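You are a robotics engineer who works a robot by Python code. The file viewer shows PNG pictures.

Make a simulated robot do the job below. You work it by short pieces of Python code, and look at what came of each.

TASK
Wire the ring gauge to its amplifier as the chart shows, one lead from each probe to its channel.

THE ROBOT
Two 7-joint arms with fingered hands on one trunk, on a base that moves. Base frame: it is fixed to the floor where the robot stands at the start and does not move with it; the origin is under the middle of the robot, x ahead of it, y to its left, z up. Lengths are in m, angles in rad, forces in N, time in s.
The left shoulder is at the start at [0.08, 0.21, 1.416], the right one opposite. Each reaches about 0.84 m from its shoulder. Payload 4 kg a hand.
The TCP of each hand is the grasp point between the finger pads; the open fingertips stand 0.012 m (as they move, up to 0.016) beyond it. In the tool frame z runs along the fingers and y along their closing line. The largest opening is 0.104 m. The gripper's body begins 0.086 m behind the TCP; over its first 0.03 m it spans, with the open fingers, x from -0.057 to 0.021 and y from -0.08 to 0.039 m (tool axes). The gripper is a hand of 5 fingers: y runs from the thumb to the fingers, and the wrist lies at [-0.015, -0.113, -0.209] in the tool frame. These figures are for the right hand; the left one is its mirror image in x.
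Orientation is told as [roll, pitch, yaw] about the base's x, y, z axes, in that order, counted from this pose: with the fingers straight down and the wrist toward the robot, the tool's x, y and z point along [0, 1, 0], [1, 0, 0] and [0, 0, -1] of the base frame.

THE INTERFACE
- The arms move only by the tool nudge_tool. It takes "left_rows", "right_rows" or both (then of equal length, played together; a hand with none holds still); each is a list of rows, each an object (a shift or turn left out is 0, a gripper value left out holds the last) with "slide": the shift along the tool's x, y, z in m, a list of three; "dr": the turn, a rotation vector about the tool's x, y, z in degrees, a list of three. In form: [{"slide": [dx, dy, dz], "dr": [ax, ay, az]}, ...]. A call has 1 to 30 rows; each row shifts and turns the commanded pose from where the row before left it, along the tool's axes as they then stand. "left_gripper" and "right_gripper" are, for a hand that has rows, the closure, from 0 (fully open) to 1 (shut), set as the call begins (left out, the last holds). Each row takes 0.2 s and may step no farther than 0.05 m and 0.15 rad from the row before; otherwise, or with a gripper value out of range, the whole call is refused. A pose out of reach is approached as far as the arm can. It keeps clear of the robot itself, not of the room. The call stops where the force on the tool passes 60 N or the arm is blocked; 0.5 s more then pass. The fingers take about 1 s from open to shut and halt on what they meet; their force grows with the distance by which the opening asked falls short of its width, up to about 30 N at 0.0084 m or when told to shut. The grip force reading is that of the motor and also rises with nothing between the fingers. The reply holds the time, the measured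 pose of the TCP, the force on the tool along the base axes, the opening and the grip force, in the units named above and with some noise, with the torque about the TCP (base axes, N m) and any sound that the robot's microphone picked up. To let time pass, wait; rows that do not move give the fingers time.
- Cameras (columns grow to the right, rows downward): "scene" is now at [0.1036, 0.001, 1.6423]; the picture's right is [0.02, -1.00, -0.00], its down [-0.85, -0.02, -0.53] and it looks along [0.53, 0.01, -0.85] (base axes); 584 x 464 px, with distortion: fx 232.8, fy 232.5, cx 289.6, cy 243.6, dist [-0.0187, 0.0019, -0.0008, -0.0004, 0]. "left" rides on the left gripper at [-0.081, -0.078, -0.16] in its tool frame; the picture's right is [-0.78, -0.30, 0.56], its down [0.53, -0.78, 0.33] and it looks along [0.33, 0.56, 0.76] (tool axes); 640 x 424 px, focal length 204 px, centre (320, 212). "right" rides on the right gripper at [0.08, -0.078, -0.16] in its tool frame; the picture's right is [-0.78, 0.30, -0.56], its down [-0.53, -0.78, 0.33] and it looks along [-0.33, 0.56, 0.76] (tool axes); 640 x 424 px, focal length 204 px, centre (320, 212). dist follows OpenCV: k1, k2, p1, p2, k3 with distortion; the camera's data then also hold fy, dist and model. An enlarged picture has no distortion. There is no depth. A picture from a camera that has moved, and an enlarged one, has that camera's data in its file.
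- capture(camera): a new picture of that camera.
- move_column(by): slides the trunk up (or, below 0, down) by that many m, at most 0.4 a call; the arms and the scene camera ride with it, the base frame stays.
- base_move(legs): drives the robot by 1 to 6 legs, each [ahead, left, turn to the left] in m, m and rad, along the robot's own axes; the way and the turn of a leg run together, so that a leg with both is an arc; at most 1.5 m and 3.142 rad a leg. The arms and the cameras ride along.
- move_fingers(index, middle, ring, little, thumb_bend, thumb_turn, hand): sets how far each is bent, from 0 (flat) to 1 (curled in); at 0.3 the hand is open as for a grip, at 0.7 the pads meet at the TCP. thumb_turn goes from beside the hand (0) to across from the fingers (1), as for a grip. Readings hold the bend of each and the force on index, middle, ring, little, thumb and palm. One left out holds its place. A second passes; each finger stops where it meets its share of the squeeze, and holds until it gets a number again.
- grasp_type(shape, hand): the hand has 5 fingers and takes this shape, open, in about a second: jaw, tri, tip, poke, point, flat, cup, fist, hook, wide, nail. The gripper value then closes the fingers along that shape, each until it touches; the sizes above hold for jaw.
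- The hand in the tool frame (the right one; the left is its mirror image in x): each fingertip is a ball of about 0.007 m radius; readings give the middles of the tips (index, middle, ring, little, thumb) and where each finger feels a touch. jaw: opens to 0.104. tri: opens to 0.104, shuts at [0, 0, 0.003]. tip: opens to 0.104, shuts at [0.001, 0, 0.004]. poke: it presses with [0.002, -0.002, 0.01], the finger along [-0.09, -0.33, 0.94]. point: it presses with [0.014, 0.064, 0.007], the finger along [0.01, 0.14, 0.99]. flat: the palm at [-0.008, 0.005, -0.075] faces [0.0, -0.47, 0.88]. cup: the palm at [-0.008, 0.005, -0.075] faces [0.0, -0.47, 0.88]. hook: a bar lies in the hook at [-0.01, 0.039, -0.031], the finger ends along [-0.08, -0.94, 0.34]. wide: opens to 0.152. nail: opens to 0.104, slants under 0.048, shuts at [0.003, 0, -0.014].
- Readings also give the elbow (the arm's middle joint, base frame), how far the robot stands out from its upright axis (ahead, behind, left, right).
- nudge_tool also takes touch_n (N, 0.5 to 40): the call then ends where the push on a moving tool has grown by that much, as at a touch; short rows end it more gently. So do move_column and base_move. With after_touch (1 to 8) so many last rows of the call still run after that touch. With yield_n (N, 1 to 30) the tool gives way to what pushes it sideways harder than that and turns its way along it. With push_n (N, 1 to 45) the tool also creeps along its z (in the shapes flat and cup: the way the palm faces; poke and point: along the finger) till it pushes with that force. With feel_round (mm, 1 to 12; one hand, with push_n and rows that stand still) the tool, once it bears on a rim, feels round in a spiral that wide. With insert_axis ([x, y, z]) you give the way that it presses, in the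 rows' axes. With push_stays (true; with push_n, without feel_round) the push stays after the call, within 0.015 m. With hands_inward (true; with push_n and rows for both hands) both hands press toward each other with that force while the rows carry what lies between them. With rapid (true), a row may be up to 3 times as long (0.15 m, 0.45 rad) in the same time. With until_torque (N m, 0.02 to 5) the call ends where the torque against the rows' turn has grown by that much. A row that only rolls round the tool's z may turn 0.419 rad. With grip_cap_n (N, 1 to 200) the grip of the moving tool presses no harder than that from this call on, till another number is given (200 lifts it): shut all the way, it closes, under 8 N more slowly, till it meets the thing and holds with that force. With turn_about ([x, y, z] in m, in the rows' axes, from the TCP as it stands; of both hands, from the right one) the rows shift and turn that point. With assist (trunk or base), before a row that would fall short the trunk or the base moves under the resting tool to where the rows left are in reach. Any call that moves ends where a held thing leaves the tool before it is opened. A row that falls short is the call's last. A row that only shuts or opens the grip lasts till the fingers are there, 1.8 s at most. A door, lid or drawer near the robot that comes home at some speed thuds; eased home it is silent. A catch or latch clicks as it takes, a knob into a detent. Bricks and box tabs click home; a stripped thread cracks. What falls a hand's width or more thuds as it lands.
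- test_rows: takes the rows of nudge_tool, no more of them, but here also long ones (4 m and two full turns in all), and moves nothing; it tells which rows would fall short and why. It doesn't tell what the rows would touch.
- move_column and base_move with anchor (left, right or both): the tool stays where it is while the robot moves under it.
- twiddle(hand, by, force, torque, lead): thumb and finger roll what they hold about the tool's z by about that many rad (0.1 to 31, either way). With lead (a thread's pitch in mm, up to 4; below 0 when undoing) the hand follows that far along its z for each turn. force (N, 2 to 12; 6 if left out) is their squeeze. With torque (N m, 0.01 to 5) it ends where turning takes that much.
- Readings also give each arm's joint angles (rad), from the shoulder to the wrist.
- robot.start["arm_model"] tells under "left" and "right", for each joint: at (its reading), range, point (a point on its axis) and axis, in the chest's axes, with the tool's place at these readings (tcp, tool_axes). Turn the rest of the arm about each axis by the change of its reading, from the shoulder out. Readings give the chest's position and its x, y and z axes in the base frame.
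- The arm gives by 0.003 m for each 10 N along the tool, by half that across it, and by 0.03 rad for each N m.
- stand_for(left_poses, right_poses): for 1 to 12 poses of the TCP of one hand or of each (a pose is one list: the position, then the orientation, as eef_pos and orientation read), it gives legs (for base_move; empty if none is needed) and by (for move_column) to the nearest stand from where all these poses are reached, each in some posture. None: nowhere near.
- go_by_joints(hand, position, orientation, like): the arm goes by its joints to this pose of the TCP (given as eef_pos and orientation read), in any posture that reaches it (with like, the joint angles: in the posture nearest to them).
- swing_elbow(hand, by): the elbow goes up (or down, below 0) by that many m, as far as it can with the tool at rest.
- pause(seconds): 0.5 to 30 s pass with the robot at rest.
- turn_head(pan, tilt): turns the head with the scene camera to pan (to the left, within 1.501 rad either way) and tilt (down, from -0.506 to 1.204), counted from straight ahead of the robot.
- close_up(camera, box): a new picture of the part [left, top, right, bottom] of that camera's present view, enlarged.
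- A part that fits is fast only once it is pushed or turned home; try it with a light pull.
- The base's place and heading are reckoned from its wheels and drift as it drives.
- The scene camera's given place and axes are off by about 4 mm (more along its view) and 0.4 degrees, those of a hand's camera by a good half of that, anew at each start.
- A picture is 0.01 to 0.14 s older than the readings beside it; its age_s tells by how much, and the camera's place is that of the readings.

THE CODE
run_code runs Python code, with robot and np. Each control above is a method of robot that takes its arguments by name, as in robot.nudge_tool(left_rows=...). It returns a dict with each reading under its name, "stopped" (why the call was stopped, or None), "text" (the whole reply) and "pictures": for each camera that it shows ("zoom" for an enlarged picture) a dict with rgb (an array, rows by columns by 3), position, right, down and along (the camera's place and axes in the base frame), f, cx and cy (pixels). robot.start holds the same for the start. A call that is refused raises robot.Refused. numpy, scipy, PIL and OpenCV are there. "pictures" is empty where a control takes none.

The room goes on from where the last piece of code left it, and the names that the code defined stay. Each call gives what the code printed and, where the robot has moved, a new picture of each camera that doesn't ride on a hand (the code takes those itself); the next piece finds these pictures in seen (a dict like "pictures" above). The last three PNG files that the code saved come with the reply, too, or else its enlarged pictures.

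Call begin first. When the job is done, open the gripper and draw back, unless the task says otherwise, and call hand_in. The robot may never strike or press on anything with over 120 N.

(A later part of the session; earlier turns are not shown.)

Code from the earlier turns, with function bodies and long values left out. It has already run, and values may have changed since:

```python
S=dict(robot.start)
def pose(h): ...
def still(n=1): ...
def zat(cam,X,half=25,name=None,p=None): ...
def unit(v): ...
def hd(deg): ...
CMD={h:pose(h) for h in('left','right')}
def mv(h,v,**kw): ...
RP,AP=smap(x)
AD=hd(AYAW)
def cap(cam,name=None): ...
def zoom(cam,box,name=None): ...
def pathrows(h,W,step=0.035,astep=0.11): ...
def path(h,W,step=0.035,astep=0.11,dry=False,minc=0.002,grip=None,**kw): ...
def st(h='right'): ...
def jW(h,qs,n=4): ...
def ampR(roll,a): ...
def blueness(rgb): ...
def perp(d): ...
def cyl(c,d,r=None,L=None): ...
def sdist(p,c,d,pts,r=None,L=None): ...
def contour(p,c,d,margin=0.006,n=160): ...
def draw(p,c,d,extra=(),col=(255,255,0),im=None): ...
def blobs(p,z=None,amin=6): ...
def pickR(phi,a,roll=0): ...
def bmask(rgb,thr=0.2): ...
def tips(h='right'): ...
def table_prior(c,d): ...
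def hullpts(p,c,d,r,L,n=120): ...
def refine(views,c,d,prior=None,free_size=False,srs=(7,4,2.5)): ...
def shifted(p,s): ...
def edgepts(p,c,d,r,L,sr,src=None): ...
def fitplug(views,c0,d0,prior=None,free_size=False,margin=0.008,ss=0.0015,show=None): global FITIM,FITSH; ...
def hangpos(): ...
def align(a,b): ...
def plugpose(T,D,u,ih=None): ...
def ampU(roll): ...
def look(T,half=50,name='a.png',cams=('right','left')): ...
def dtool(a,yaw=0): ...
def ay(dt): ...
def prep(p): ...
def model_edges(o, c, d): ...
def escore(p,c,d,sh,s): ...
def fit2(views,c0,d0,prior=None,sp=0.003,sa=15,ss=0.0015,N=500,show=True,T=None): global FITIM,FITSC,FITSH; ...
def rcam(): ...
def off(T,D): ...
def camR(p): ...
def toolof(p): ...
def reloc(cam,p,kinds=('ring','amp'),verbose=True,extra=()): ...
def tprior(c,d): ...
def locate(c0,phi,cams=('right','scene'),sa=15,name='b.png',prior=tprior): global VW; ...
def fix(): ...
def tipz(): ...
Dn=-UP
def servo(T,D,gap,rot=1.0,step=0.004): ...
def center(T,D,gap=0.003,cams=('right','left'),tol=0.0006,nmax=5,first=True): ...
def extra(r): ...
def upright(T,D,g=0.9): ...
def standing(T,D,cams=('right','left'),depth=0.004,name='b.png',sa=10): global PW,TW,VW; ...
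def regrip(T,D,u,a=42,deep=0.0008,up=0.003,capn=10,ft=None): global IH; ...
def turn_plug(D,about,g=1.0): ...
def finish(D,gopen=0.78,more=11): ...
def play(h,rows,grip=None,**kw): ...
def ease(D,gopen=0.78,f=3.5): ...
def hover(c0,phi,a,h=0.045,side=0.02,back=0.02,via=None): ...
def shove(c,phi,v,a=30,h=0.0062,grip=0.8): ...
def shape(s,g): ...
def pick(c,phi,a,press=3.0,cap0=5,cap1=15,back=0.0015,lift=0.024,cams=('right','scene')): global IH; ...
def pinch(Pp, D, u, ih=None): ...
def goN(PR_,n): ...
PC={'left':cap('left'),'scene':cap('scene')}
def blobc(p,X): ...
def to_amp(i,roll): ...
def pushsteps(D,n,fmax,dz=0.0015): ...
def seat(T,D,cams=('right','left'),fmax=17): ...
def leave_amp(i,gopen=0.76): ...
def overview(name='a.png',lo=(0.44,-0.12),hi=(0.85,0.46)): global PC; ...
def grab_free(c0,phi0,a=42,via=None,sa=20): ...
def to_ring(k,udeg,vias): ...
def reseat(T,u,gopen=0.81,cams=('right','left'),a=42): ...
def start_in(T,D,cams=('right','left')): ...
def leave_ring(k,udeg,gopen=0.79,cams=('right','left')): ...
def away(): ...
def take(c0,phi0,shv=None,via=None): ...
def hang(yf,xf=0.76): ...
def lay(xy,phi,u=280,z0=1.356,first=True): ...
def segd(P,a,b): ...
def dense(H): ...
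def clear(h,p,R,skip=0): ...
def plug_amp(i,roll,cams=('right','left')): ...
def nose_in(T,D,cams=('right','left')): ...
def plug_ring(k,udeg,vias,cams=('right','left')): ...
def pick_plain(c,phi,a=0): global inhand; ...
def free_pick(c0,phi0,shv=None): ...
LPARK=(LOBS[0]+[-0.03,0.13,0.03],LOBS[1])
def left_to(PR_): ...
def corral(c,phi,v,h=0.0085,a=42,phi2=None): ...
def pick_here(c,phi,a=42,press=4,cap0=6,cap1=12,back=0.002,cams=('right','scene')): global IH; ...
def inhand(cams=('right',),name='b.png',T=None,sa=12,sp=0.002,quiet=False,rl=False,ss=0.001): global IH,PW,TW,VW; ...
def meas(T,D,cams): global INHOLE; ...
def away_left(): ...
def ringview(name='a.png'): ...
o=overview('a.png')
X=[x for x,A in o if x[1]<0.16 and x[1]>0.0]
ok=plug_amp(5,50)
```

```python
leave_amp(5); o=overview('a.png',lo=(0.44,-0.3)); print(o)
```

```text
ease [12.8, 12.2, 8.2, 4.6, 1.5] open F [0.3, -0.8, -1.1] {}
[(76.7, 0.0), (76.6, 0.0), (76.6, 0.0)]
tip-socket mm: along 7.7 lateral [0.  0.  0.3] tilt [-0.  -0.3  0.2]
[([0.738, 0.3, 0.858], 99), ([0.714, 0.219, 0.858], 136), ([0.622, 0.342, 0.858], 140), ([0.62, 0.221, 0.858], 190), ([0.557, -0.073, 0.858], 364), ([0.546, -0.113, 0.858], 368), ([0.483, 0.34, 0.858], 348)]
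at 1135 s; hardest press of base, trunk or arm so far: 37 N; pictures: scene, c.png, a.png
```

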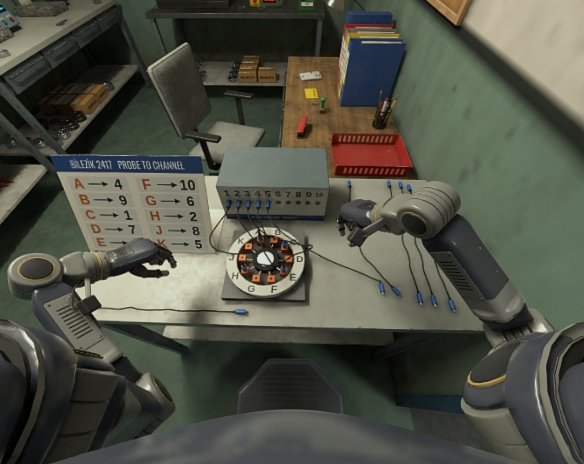

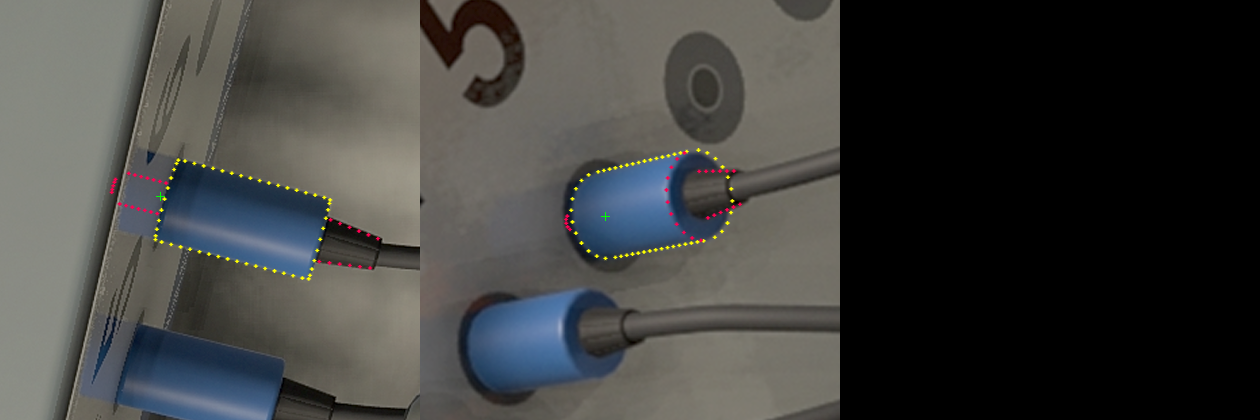

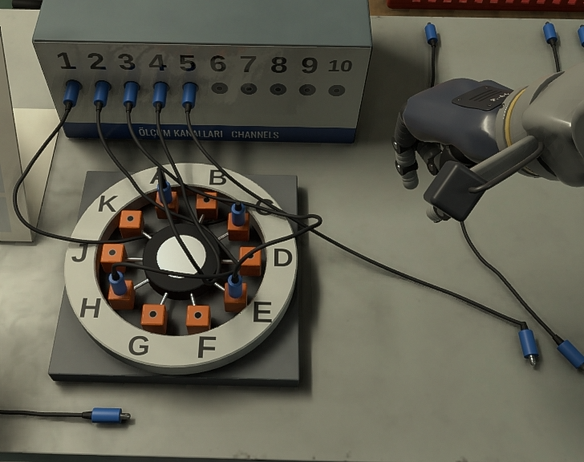

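```python
PC['scene']=cap('scene'); PC['left']=cap('left')
a=zat('scene',[0.66,0.15,0.93],24,'a.png',PC['scene'])
b=zat('right',[0.68,0.17,0.92],70,'b.png',rcam())
c=zat('left',[0.70,0.17,0.92],45,'c.png',PC['left'])
```

```text
at 1135 s; hardest press of base, trunk or arm so far: 37 N; pictures: a.png, b.png, c.png
```

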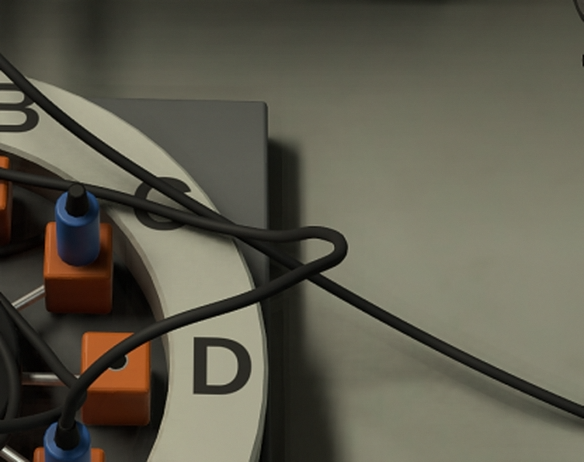

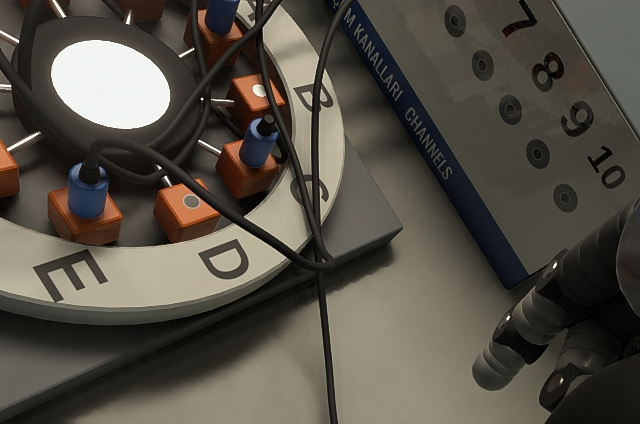

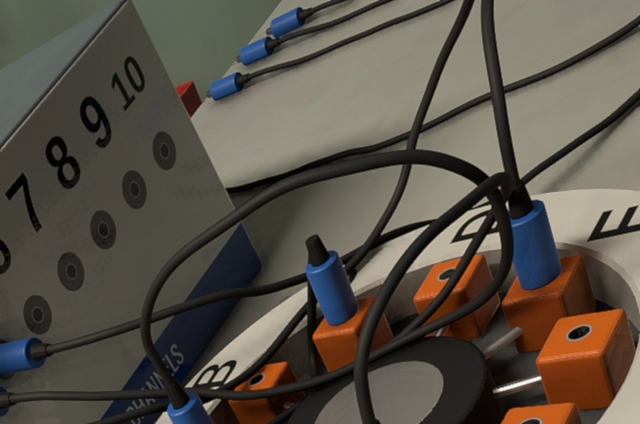

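```python
hover([0.557,-0.073,0.858],192,42,side=-0.03,h=0.05,via=[([0.60,-0.03,0.98],[0,0,1.2])])
c,phi=locate([0.557,-0.073,0.858],192,name='a.png',sa=20); c2,f2=locate([0.546,-0.113,0.858],222,name=None,sa=15)
z=zat('right',c+[0.01,-0.015,0],70,'b.png',rcam())
```

```text
plug [ 0.5566 -0.0727  0.8577] phi 181.7 dz 0.013 [(82.1, 0.0), (82.0, 0.0), (81.9, 0.3)] [[-0.7, -0.4]]
plug [ 0.5463 -0.1134  0.8576] phi 214.7 dz 0.001 [(91.4, 0.0), (91.3, 0.0), (91.3, 0.0)] [[-0.7, -0.4]]
at 1140 s; hardest press of base, trunk or arm so far: 37 N; pictures: scene, a.png, b.png
```

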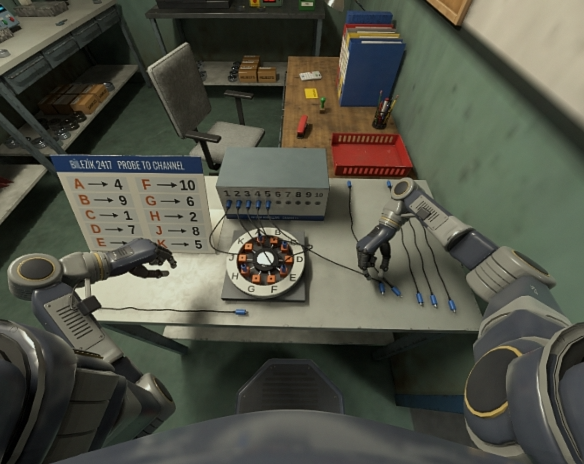

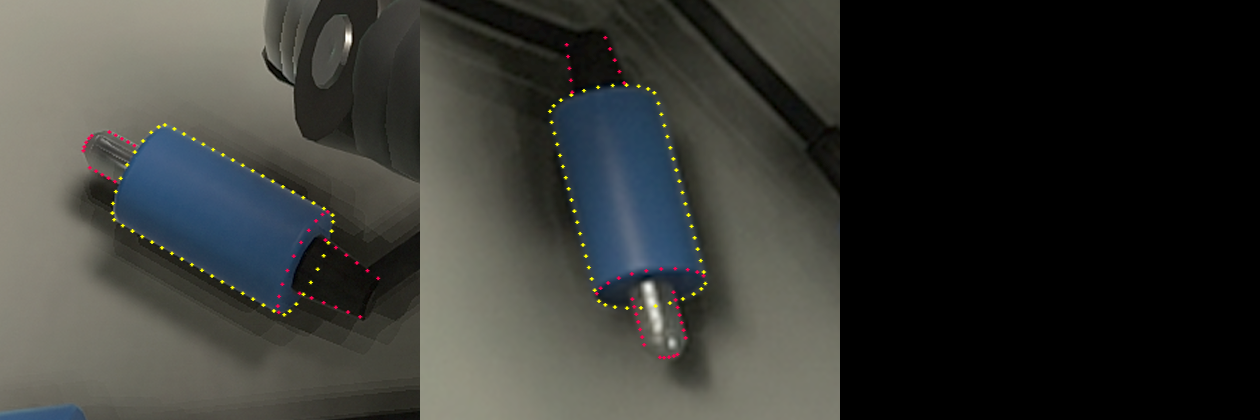

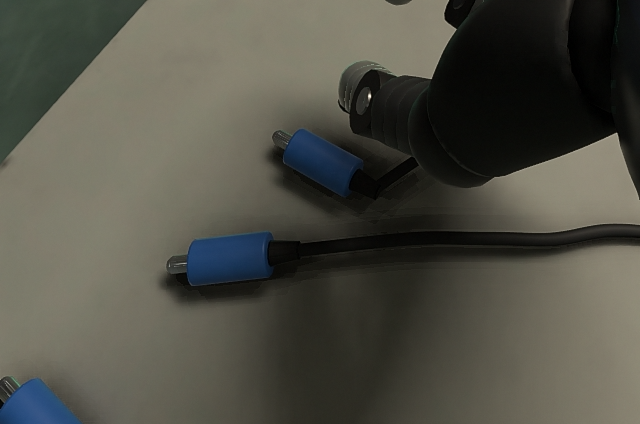

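```python
ok=pick(c+[0,0.0015,0],phi,42,press=4,cap0=6,cap1=12,back=0.002); print(ok); st()
```

```text
STOPPED: stopped in row 7 (right hand): the force on the tool changed by as much as was asked; the commanded pose now lies on the row's line, as far along as the tool got
down [1.2, -0.6, 7.7] [4.5, 0.0, 0.1, 0.1, 3.4, 0.1] [6.4, 7.0]
shut [0.4, 0.1, 6.2] [8.2, 0.0, 0.0, 0.0, 10.9, 0.0] 0.0072
LOST
False
right p=[ 0.5618 -0.0731  0.8823] o=[0.733 0.003 1.598] F=[0.2, -0.4, 0.2] M=[0.02, 0.01, -0.04] gap=0.003 gf=3.1 ff=[3.7, 0.1, 0.0, 0.0, 3.7, 0.1] t=1147.4 
   q [0.791, 0.981, -1.426, 0.757, 1.723, -1.901, -1.335] elbow [0.4274, -0.2005, 1.1154]
at 1147 s; hardest press of base, trunk or arm so far: 37 N; pictures: scene, 2107_zoom.png, 2110_zoom.png, 2116_zoom.png
```

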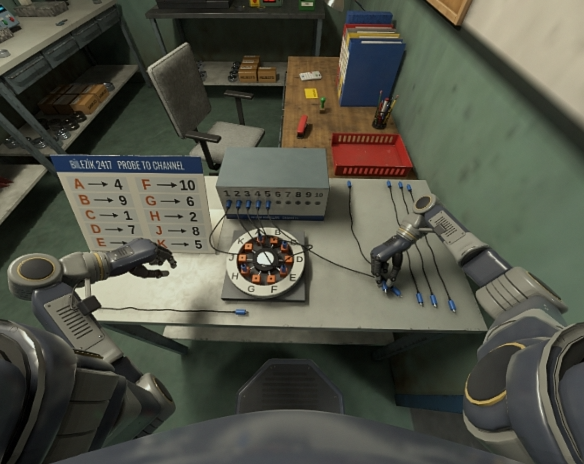

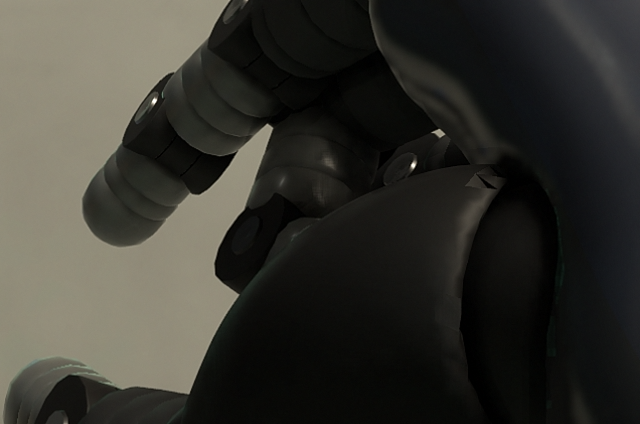

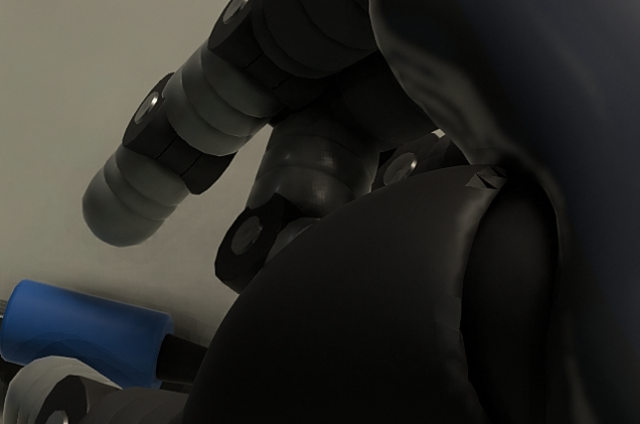

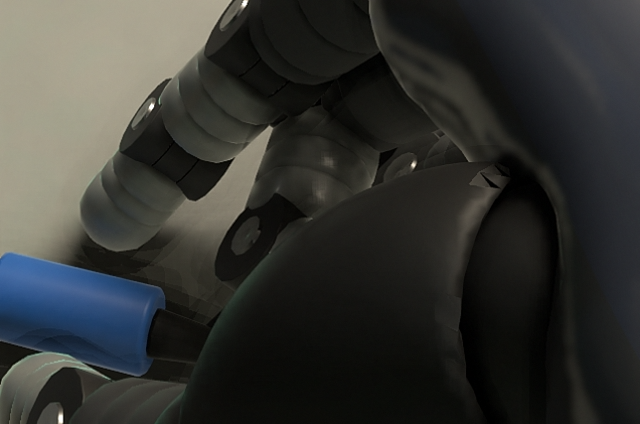

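```python
play('right',still(1),grip=0.79); fix(); mv('right',[0.02,0.03,0.025]); play('right',still(1))
z=zat('right',c+[0.01,-0.015,0],70,'b.png',rcam()); print([(X.round(4).tolist(),round(A)) for X,A in blobs(z)])
a=zat('scene',c,25,'a.png',PC['scene'])
```

```text
[([0.5496, -0.0726, 0.8579], 372), ([0.5465, -0.1148, 0.8579], 415)]
at 1150 s; hardest press of base, trunk or arm so far: 37 N; pictures: scene, b.png, a.png
```

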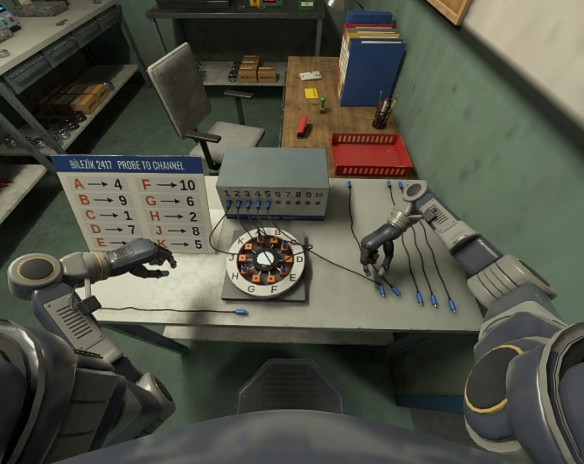

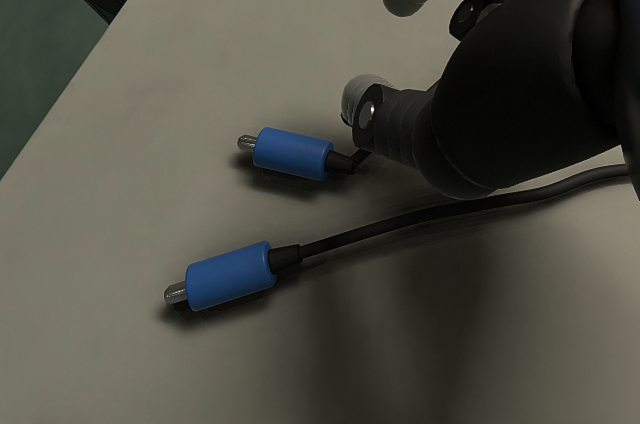

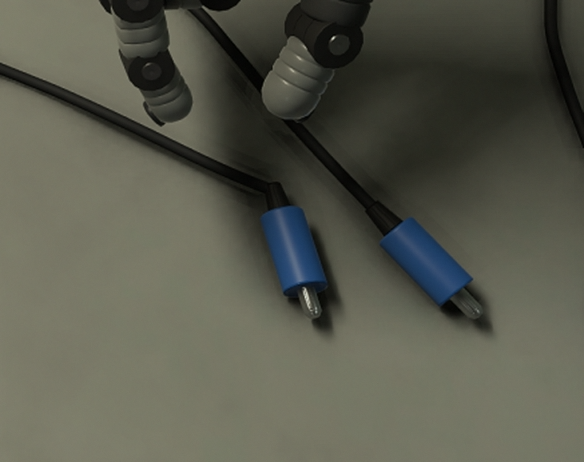

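```python
c,phi=locate([0.5496,-0.0726,0.8579],185,name='a.png',sa=15)
ok=pick(c,phi,42,press=3,cap0=6,cap1=12,back=-0.001); print(ok); st()
```

```text
plug [ 0.5501 -0.0724  0.8568] phi 185.6 dz 0.005 [(85.1, 0.0), (85.0, 0.1), (85.0, 0.0)] [[-0.2, -0.7]]
STOPPED: stopped in row 8 (right hand): the force on the tool changed by as much as was asked; the commanded pose now lies on the row's line, as far along as the tool got
down [-0.4, -0.7, 3.4] [0.6, 0.0, 0.0, 0.0, 2.2, 0.1] [7.0, 8.1]
shut [0.2, 0.3, 2.8] [6.6, 0.0, 0.0, 0.0, 6.6, 0.0] 0.0097
held [5.6, 0.0, 0.0, 0.0, 5.7, 0.0] 0.0059
in tool [-1.5 -1.4  4.1] a,yaw [42.1 -1.9] [(63.0, 0.0), (63.0, 0.0), (63.0, 0.0)] shift [[-1.3, -1.3]]
True
right p=[ 0.5523 -0.0721  0.8849] o=[ 0.733 -0.005  1.661] F=[-0.3, 0.1, 0.3] M=[-0.02, -0.03, 0.01] gap=0.0059 gf=5.4 ff=[5.6, 0.0, 0.0, 0.0, 5.7, 0.0] t=1159.2 
   q [0.798, 0.965, -1.424, 0.792, 1.691, -1.93, -1.356] elbow [0.4216, -0.1999, 1.1172]
at 1159 s; hardest press of base, trunk or arm so far: 37 N; pictures: scene, a.png, b.png
```

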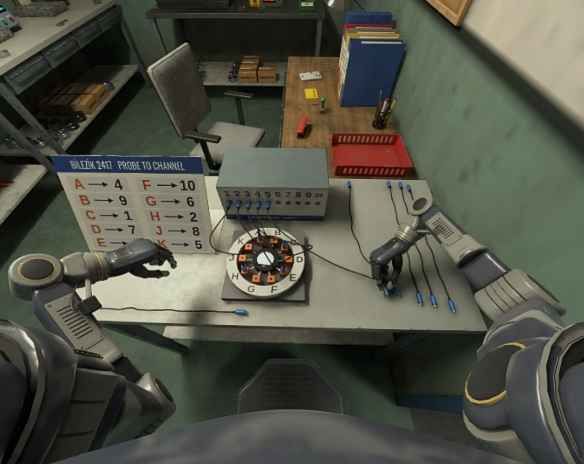

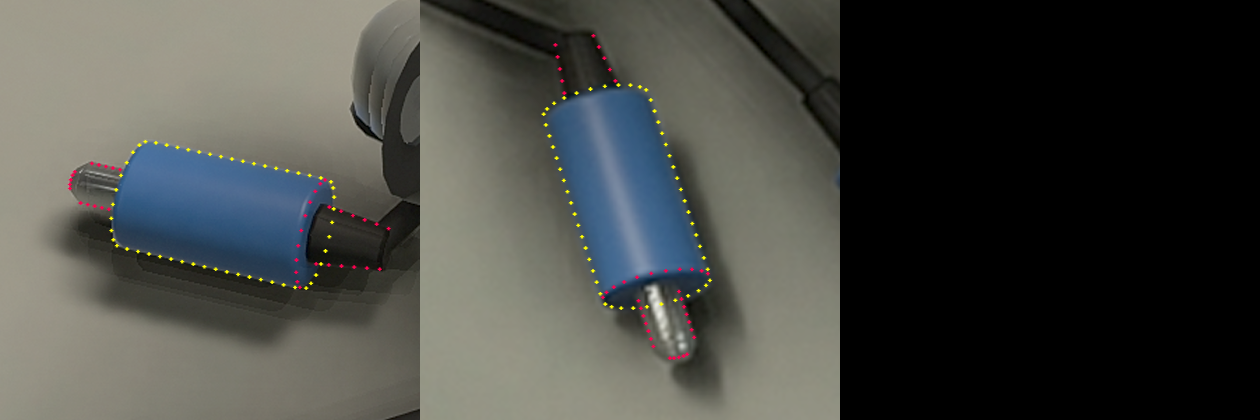

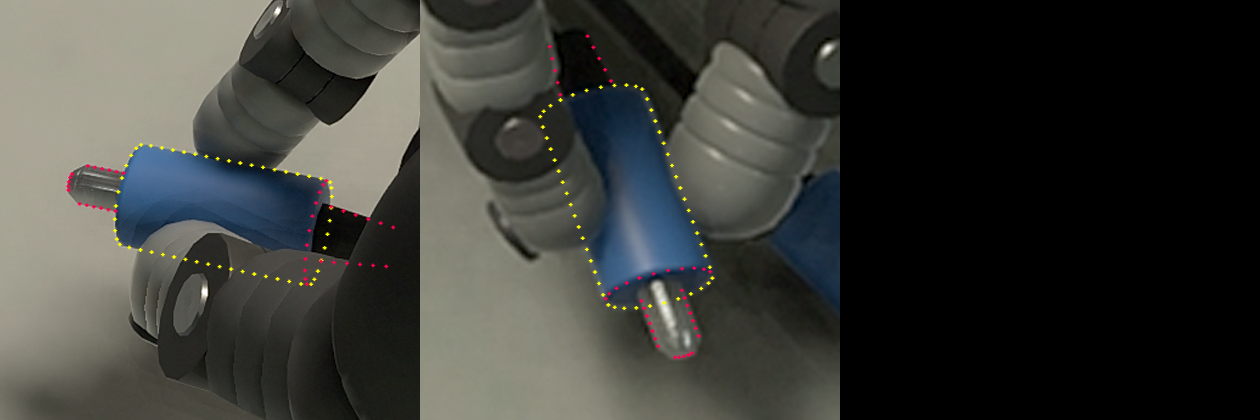

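```python
left_to(LPARK)
for u in (80,90,100,110,120,130,140,150):
    PR_=plugpose(RP['K']+0.009*Dn,Dn,hd(u)); print(u,{k:round(v,3) for k,v in clear('right',*PR_).items() if v<0.03})
P,R=CMD['right']
W=[(P+[0.0,0,0.035],R),([0.615,-0.095,0.94],R),plugpose([0.66,-0.05,1.04],[-0.7,0,-0.7],[-0.7,0,0.7]),plugpose([0.66,0.10,1.13],Dn,hd(185)),plugpose([0.68,0.29,1.14],Dn,hd(150)),plugpose(RP['K']+[0,0.005,0.12],Dn,hd(120))]
path('right',W+[plugpose(RP['K']+0.009*Dn,Dn,hd(120))],dry=True)
```

```text
80 {'chart': 0.011, 'ring': 0.006, 'chart2': 0.022, 'plugs': 0.02}
90 {'chart': 0.019, 'ring': 0.006, 'plugs': 0.023}
100 {'chart': 0.028, 'ring': 0.006, 'plugs': 0.024}
110 {'ring': 0.006, 'plugs': 0.019}
120 {'ring': 0.006, 'plugs': 0.012}
130 {'ring': 0.006, 'plugs': 0.007}
140 {'ring': 0.006, 'plugs': 0.006}
150 {'ring': 0.006, 'plugs': 0.005}
every row is in reach {'table': 0.023, 'chart': 0.04, 'wall': 0.14, 'ring': 0.006, 'cab': 0.125, 'chart2': 0.039, 'chart3': 0.062, 'amp': 0.109, 'plugs': 0.012}
at 1161 s; hardest press of base, trunk or arm so far: 37 N; pictures: scene
```

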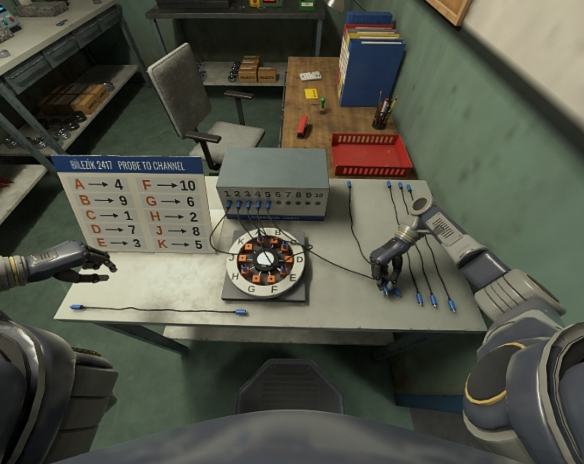

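```python
path('right',W[:3],step=0.02,astep=0.08); fix(); a=zoom('scene',[205,150,400,305],'a.png')
path('right',W[3:4],step=0.02,astep=0.08); fix(); a=zoom('scene',[205,150,400,305],'b.png'); st()
```

```text
right p=[0.6564 0.1024 1.1568] o=[-0.838 -0.031  1.655] F=[-0.2, -0.4, -0.3] M=[-0.01, -0.01, -0.04] gap=0.0064 gf=5.5 ff=[4.9, 0.0, 0.1, 0.0, 5.0, 0.0] t=1167.0 
   q [1.073, 1.21, -1.285, 2.136, 1.312, -0.967, -0.958] elbow [0.3832, -0.2626, 1.1809]
at 1167 s; hardest press of base, trunk or arm so far: 37 N; pictures: scene, a.png, b.png
```

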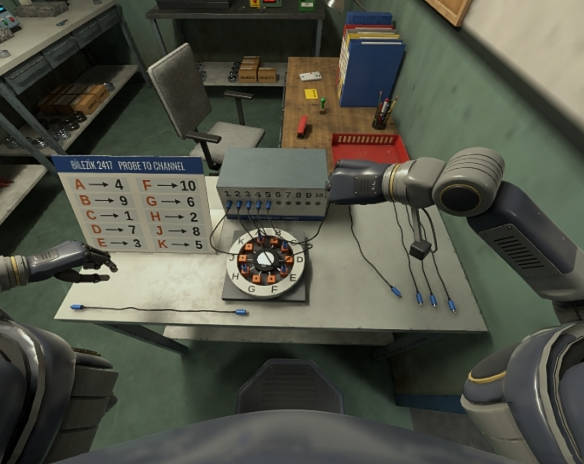

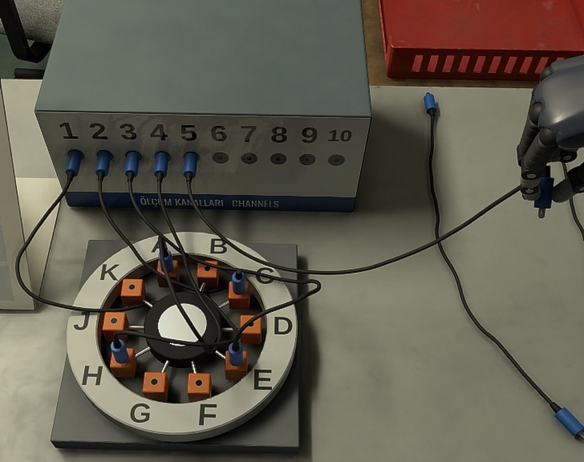

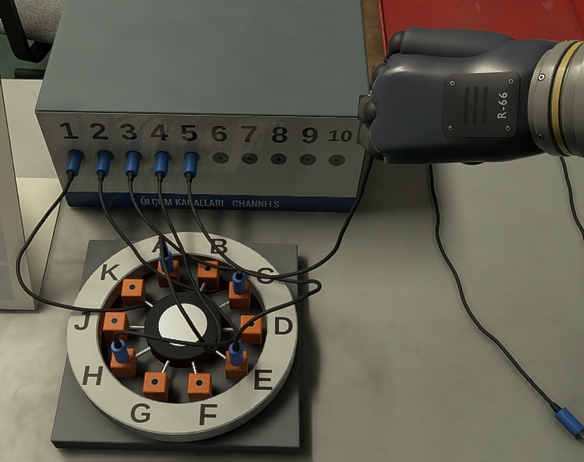

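```python
W2=[plugpose([0.68,0.20,1.20],Dn,hd(170)),plugpose([0.69,0.34,1.19],Dn,hd(145)),plugpose([0.685,0.36,1.08],Dn,hd(125))]
path('right',W2,step=0.02,astep=0.08); fix(); PC['left']=cap('left','b.png'); a=zoom('scene',[160,150,355,305],'a.png'); st()
```

```text
right p=[0.6835 0.3616 1.1048] o=[-0.837 -0.03   0.616] F=[-0.5, 0.4, 0.2] M=[0.0, 0.0, 0.0] gap=0.0067 gf=5.1 ff=[5.4, 0.0, 0.0, 0.0, 5.2, 0.1] t=1172.4 
   q [-0.489, 1.461, -1.532, 1.15, 0.438, -1.745, 0.644] elbow [0.5388, 0.1126, 1.2567]
at 1172 s; hardest press of base, trunk or arm so far: 37 N; pictures: scene, b.png, a.png
```

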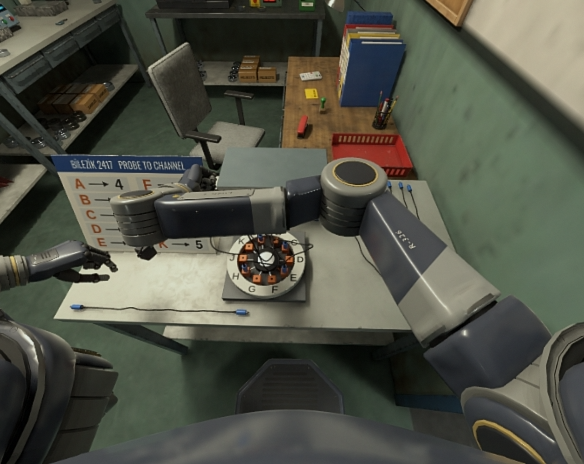

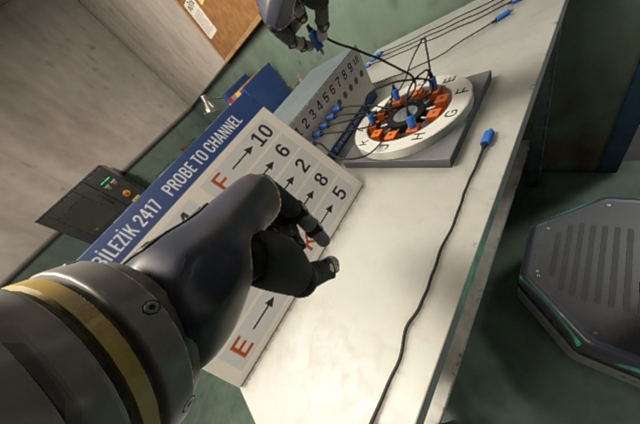

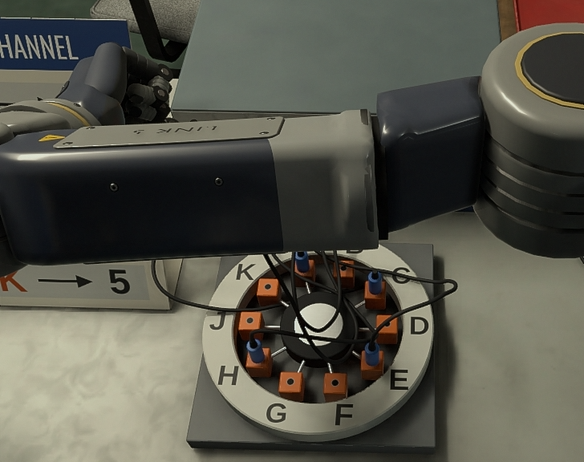

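```python
W3=[plugpose([0.67,0.40,1.16],Dn,hd(150)),plugpose([0.64,0.50,1.10],Dn,hd(175)),plugpose([0.62,0.52,0.98],Dn,hd(178)),plugpose([0.63,0.47,0.945],Dn,hd(170)),plugpose([0.655,0.39,0.945],Dn,hd(145)),plugpose(RP['K']+[0,0,0.045],Dn,hd(118))]
path('right',W3,dry=True)
for p,R in W3: print((p+R@[-0.015,-0.113,-0.209]).round(3),(p+R@[0.08,-0.078,-0.16]).round(3))
p,R=pose('left'); print('left tcp',p,'wrist',p+R@[0.015,-0.113,-0.209],'cam',p+R@[-0.08,-0.078,-0.16])
```

```text
every row is in reach {'table': 0.105, 'chart': 0.018, 'wall': 0.705, 'ring': 0.06, 'cab': 0.585, 'chart2': 0.035, 'chart3': 0.052, 'amp': 0.108, 'plugs': 0.039}
[0.483 0.373 1.331] [0.478 0.42  1.229]
[0.481 0.397 1.271] [0.457 0.437 1.169]
[0.467 0.409 1.151] [0.441 0.448 1.049]
[0.463 0.381 1.116] [0.443 0.424 1.014]
[0.466 0.38  1.116] [0.466 0.427 1.014]
[0.505 0.407 1.113] [0.526 0.449 1.011]
left tcp [0.536  0.643  1.0013] wrist [0.4342 0.7777 1.1691] cam [0.4015 0.6743 1.1392]
at 1172 s; hardest press of base, trunk or arm so far: 37 N; pictures: scene
```

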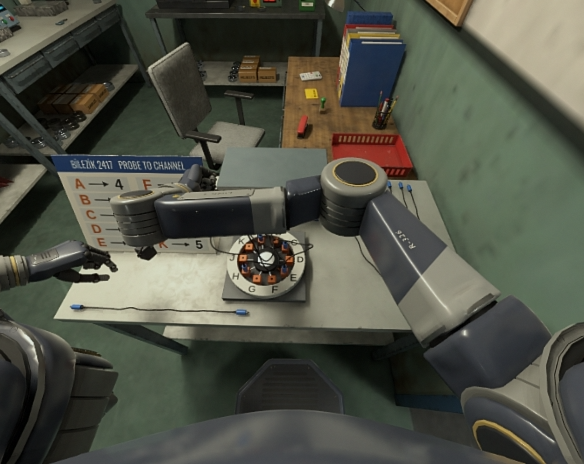

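```python
W3=[plugpose([0.70,0.37,1.255],Dn,hd(150)),plugpose([0.665,0.50,1.18],Dn,hd(172)),plugpose([0.635,0.535,1.06],Dn,hd(178))]
path('right',W3,dry=True)
path('right',W3[:1],step=0.02,astep=0.08); print(S['right_contact_force']); a=cap('left','a.png')
path('right',W3[1:],step=0.02,astep=0.08); fix(); PC['left']=cap('left','b.png'); a=cap('right','c.png'); st()
```

```text
every row is in reach {'table': 0.223, 'chart': 0.128, 'wall': 0.678, 'ring': 0.199, 'cab': 0.548, 'chart2': 0.084, 'chart3': 0.052, 'amp': 0.144, 'plugs': 0.168}
[0.1, 1.1, -0.5]
right p=[0.6338 0.5384 1.0832] o=[-0.835 -0.043  1.531] F=[0.2, -0.3, 0.2] M=[0.01, 0.0, 0.0] gap=0.0067 gf=6.0 ff=[5.2, 0.0, 0.0, 0.0, 5.2, 0.0] t=1178.1 
   q [-0.548, 1.393, -1.494, 1.133, 0.449, -1.002, 0.157] elbow [0.5289, 0.1264, 1.2291]
at 1178 s; hardest press of base, trunk or arm so far: 37 N; pictures: scene, a.png, b.png, c.png
```

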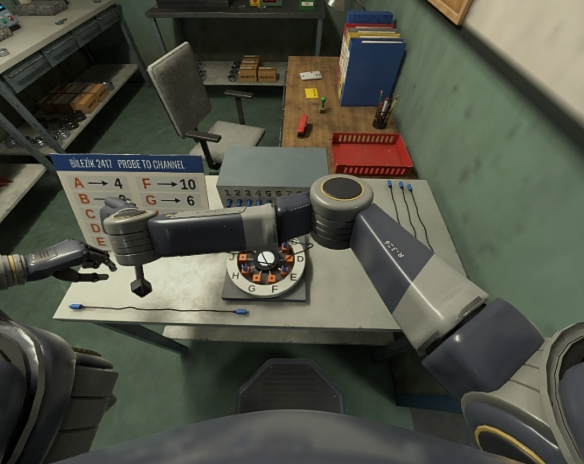

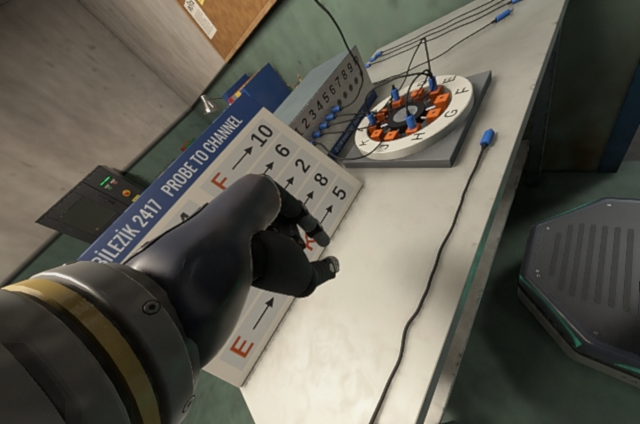

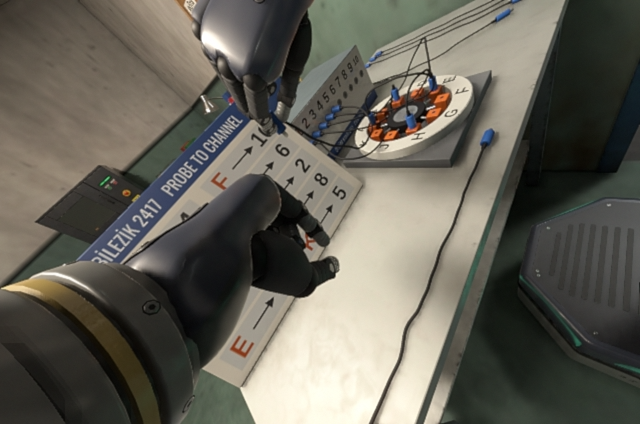

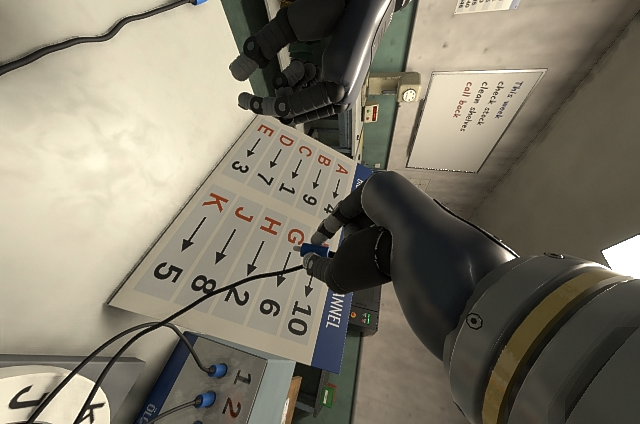

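```python
a=zat('left',[0.66,0.33,0.93],55,'a.png',PC['left'])
W4=[plugpose([0.625,0.525,0.975],Dn,hd(178)),plugpose([0.635,0.47,0.945],Dn,hd(168))]
path('right',W4,step=0.015,astep=0.08); fix(); PC['left']=cap('left'); b=zat('left',[0.66,0.36,0.93],70,'b.png',PC['left']); c_=cap('right','c.png'); st()
```

```text
right p=[0.6329 0.4731 0.9697] o=[-0.837 -0.026  1.359] F=[0.2, 0.3, -0.2] M=[0.01, 0.0, 0.03] gap=0.0067 gf=5.9 ff=[5.2, 0.0, 0.0, 0.0, 5.2, 0.0] t=1180.8 
   q [-0.468, 1.152, -1.607, 1.199, 0.14, -1.089, 0.436] elbow [0.5226, 0.0955, 1.1656]
at 1181 s; hardest press of base, trunk or arm so far: 37 N; pictures: scene, a.png, b.png, c.png
```

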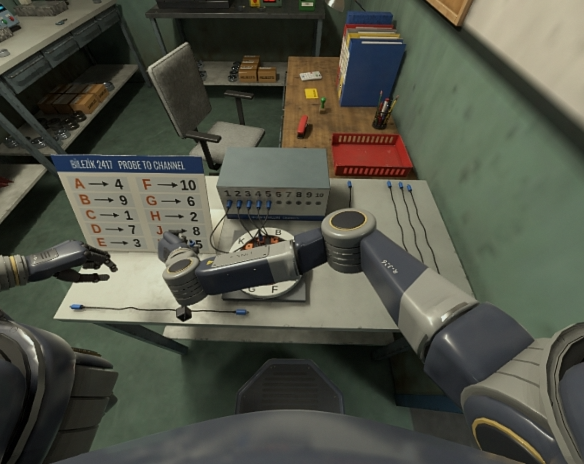

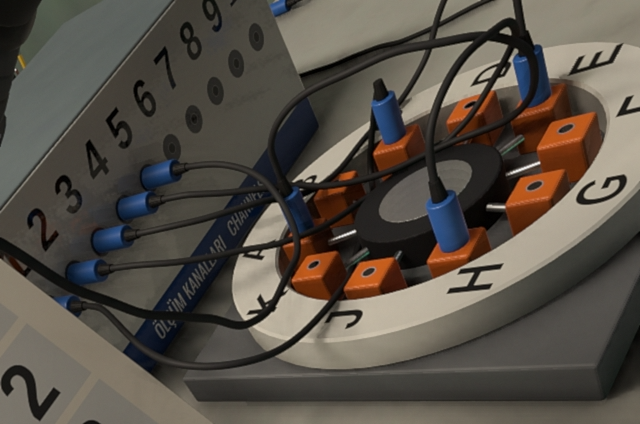

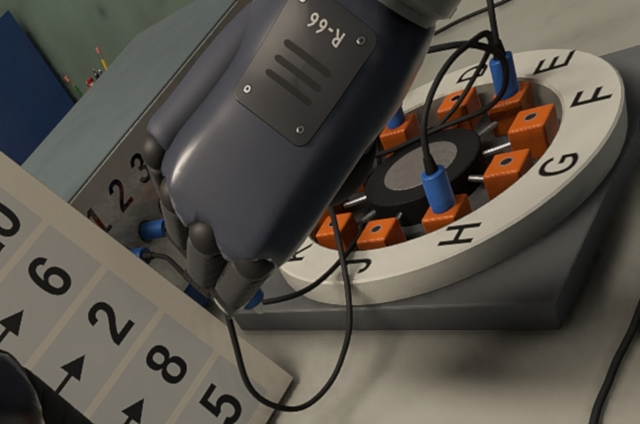

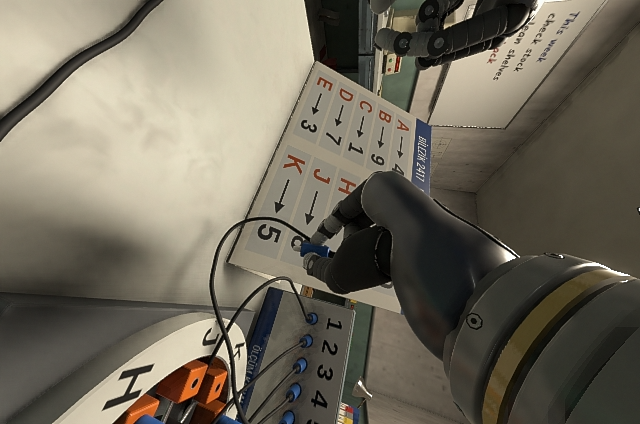

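```python
W5=[plugpose([0.66,0.39,0.965],Dn,hd(145)),plugpose(RP['K']+[0,0,0.055],Dn,hd(118))]
path('right',W5,step=0.015,astep=0.08); fix(); PC['left']=cap('left'); T=RP['K']
a=zat('scene',T,40,'a.png',PC['scene']); b=zat('left',T+[0,0,0.03],55,'b.png',PC['left']); c_=zat('right',T+[0,0,0.02],100,'c.png',rcam()); st()
```

```text
right p=[0.6764 0.3315 0.9749] o=[-0.833 -0.034  0.486] F=[-0.5, 0.0, 0.5] M=[-0.02, -0.01, 0.02] gap=0.0067 gf=5.9 ff=[5.3, 0.0, 0.0, 0.0, 5.1, 0.0] t=1183.6 
   q [-0.513, 1.117, -1.447, 1.026, 0.12, -1.705, 0.771] elbow [0.5097, 0.1014, 1.154]
at 1187 s; hardest press of base, trunk or arm so far: 37 N; pictures: scene, a.png, b.png, c.png
```

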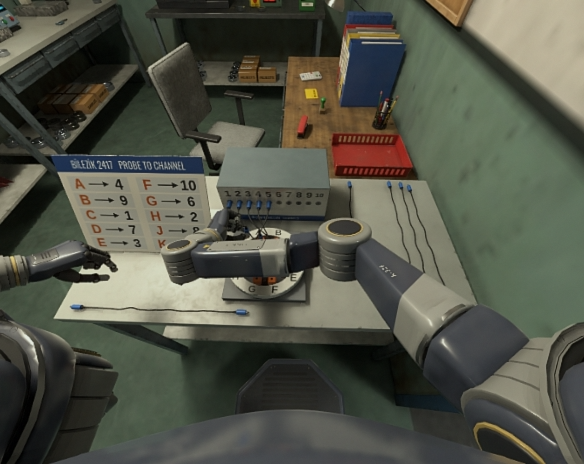

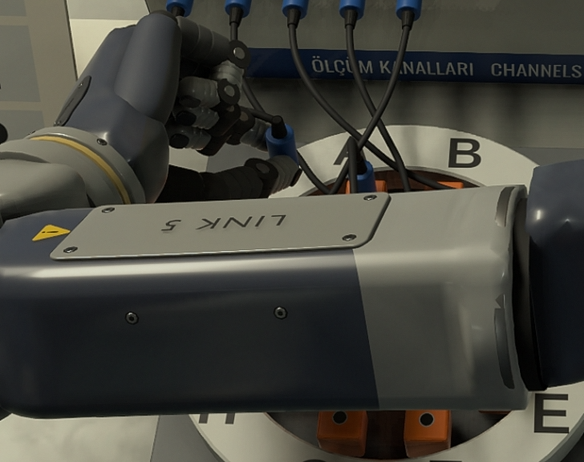

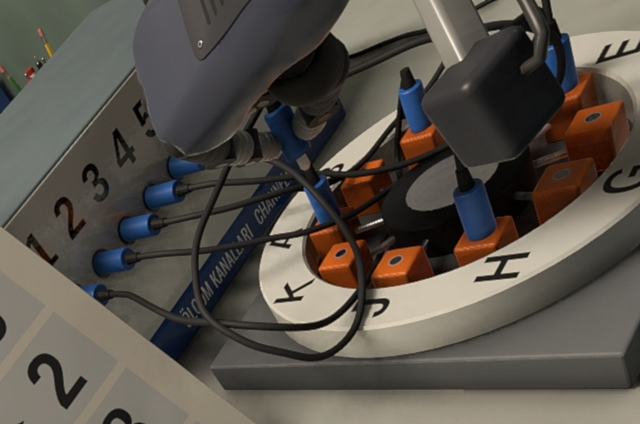

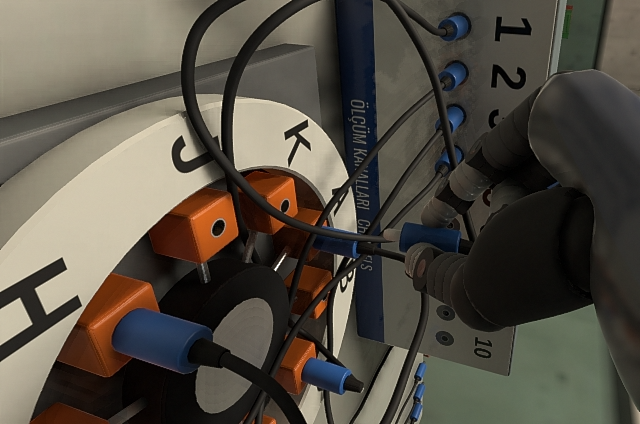

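```python
def poly(pts,n=25):
    pts=np.array(pts,float); return np.concatenate([np.linspace(pts[i],pts[i+1],n,endpoint=False) for i in range(len(pts)-1)]+[pts[-1:]])
def rdir(p,uv):
    return unit(p['along']+p['right']*(uv[0]-p['cx'])/p['f']+p['down']*(uv[1]-p['cy'])/p['f'])
def curve3(p1,pts1,p2,pts2):
    Q=np.array([rdir(p2,q) for q in poly(pts2)]); out=[]
    for uv in pts1:
        d1=rdir(p1,uv); w=p2['position']-p1['position']; n=np.cross(d1,Q); dist=(n@w)/np.linalg.norm(n,axis=1)
        sols_=[]
        for j in np.nonzero(np.sign(dist[1:])!=np.sign(dist[:-1]))[0]:
            t=np.linalg.lstsq(np.c_[d1,-Q[j]],w,rcond=None)[0]; sols_.append((p1['position']+t[0]*d1).round(3).tolist())
        out.append(sols_); print(uv,sols_)
    return out
_=curve3(c_,[(385,239),(340,236),(300,226),(260,205),(220,168),(195,120),(188,70),(205,15)],b,[(255,160),(290,172),(320,198),(345,235),(360,270),(360,310),(345,340),(320,356),(280,353),(230,332),(203,305),(195,260),(203,210),(220,175)])
print(RP['K'],RP['J'])
```

```text
(385, 239) [[0.716, 0.293, 0.932], [1.106, -0.023, 0.753]]
(340, 236) [[0.692, 0.308, 0.917], [3.413, -1.963, -0.757]]
(300, 226) [[0.679, 0.32, 0.904], [2.307, -1.029, -0.335]]
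(260, 205) [[0.664, 0.339, 0.895], [1.003, 0.076, 0.589]]
(220, 168) [[0.659, 0.358, 0.882], [0.715, 0.321, 0.824]]
(195, 120) []
(188, 70) []
(205, 15) [[0.593, 0.434, 0.955], [0.638, 0.426, 0.911]]
[0.6783 0.3301 0.8969] [0.6375 0.3444 0.8969]
at 1187 s; hardest press of base, trunk or arm so far: 37 N; pictures: none, as the robot has not moved
```

```python
_=curve3(a,[(405,40),(392,85),(375,120),(358,155),(345,175),(333,192)],b,[(175,165),(215,160),(255,160),(290,172),(320,198),(345,235),(360,270),(360,310),(345,340),(320,356)])
a2=zat('scene',T+[0.02,-0.01,0.03],16,'a.png',PC['scene'])
```

```text
(405, 40) [[0.776, 0.272, 0.942]]
(392, 85) [[0.747, 0.278, 0.938]]
(375, 120) [[0.727, 0.287, 0.934]]
(358, 155) [[0.709, 0.295, 0.926]]
(345, 175) [[0.699, 0.302, 0.921]]
(333, 192) [[0.691, 0.308, 0.916]]
at 1189 s; hardest press of base, trunk or arm so far: 37 N; pictures: a.png
```

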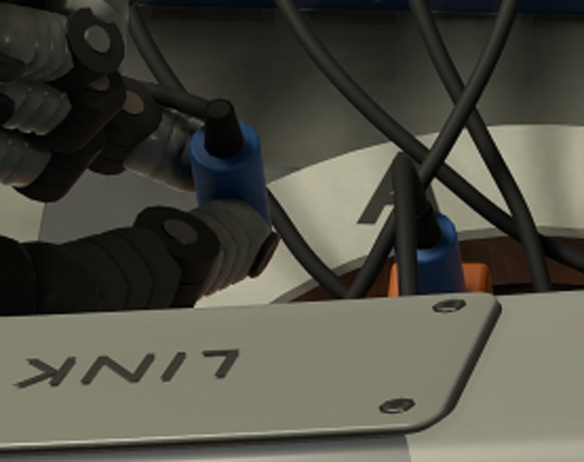

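```python
path('right',[plugpose(RP['K']+[0.004,0.004,0.022],Dn,hd(122))],step=0.008); fix(); PC['left']=cap('left')
a=zat('scene',T+[0,0,0.005],16,'a.png',PC['scene']); b=zat('left',T+[0,0,0.01],22,'b.png',PC['left']); c_=zat('right',T+[0,0,0.008],40,'c.png',rcam()); st()
```

```text
right p=[0.6822 0.3394 0.9444] o=[-0.834 -0.039  0.555] F=[1.0, 0.3, 0.3] M=[0.02, -0.02, 0.0] gap=0.0067 gf=5.3 ff=[5.0, 0.1, 0.1, 0.0, 5.0, 0.0] t=1189.9 
   q [-0.513, 1.082, -1.499, 0.99, 0.108, -1.602, 0.796] elbow [0.5078, 0.1018, 1.1439]
at 1190 s; hardest press of base, trunk or arm so far: 37 N; pictures: scene, a.png, b.png, c.png
```

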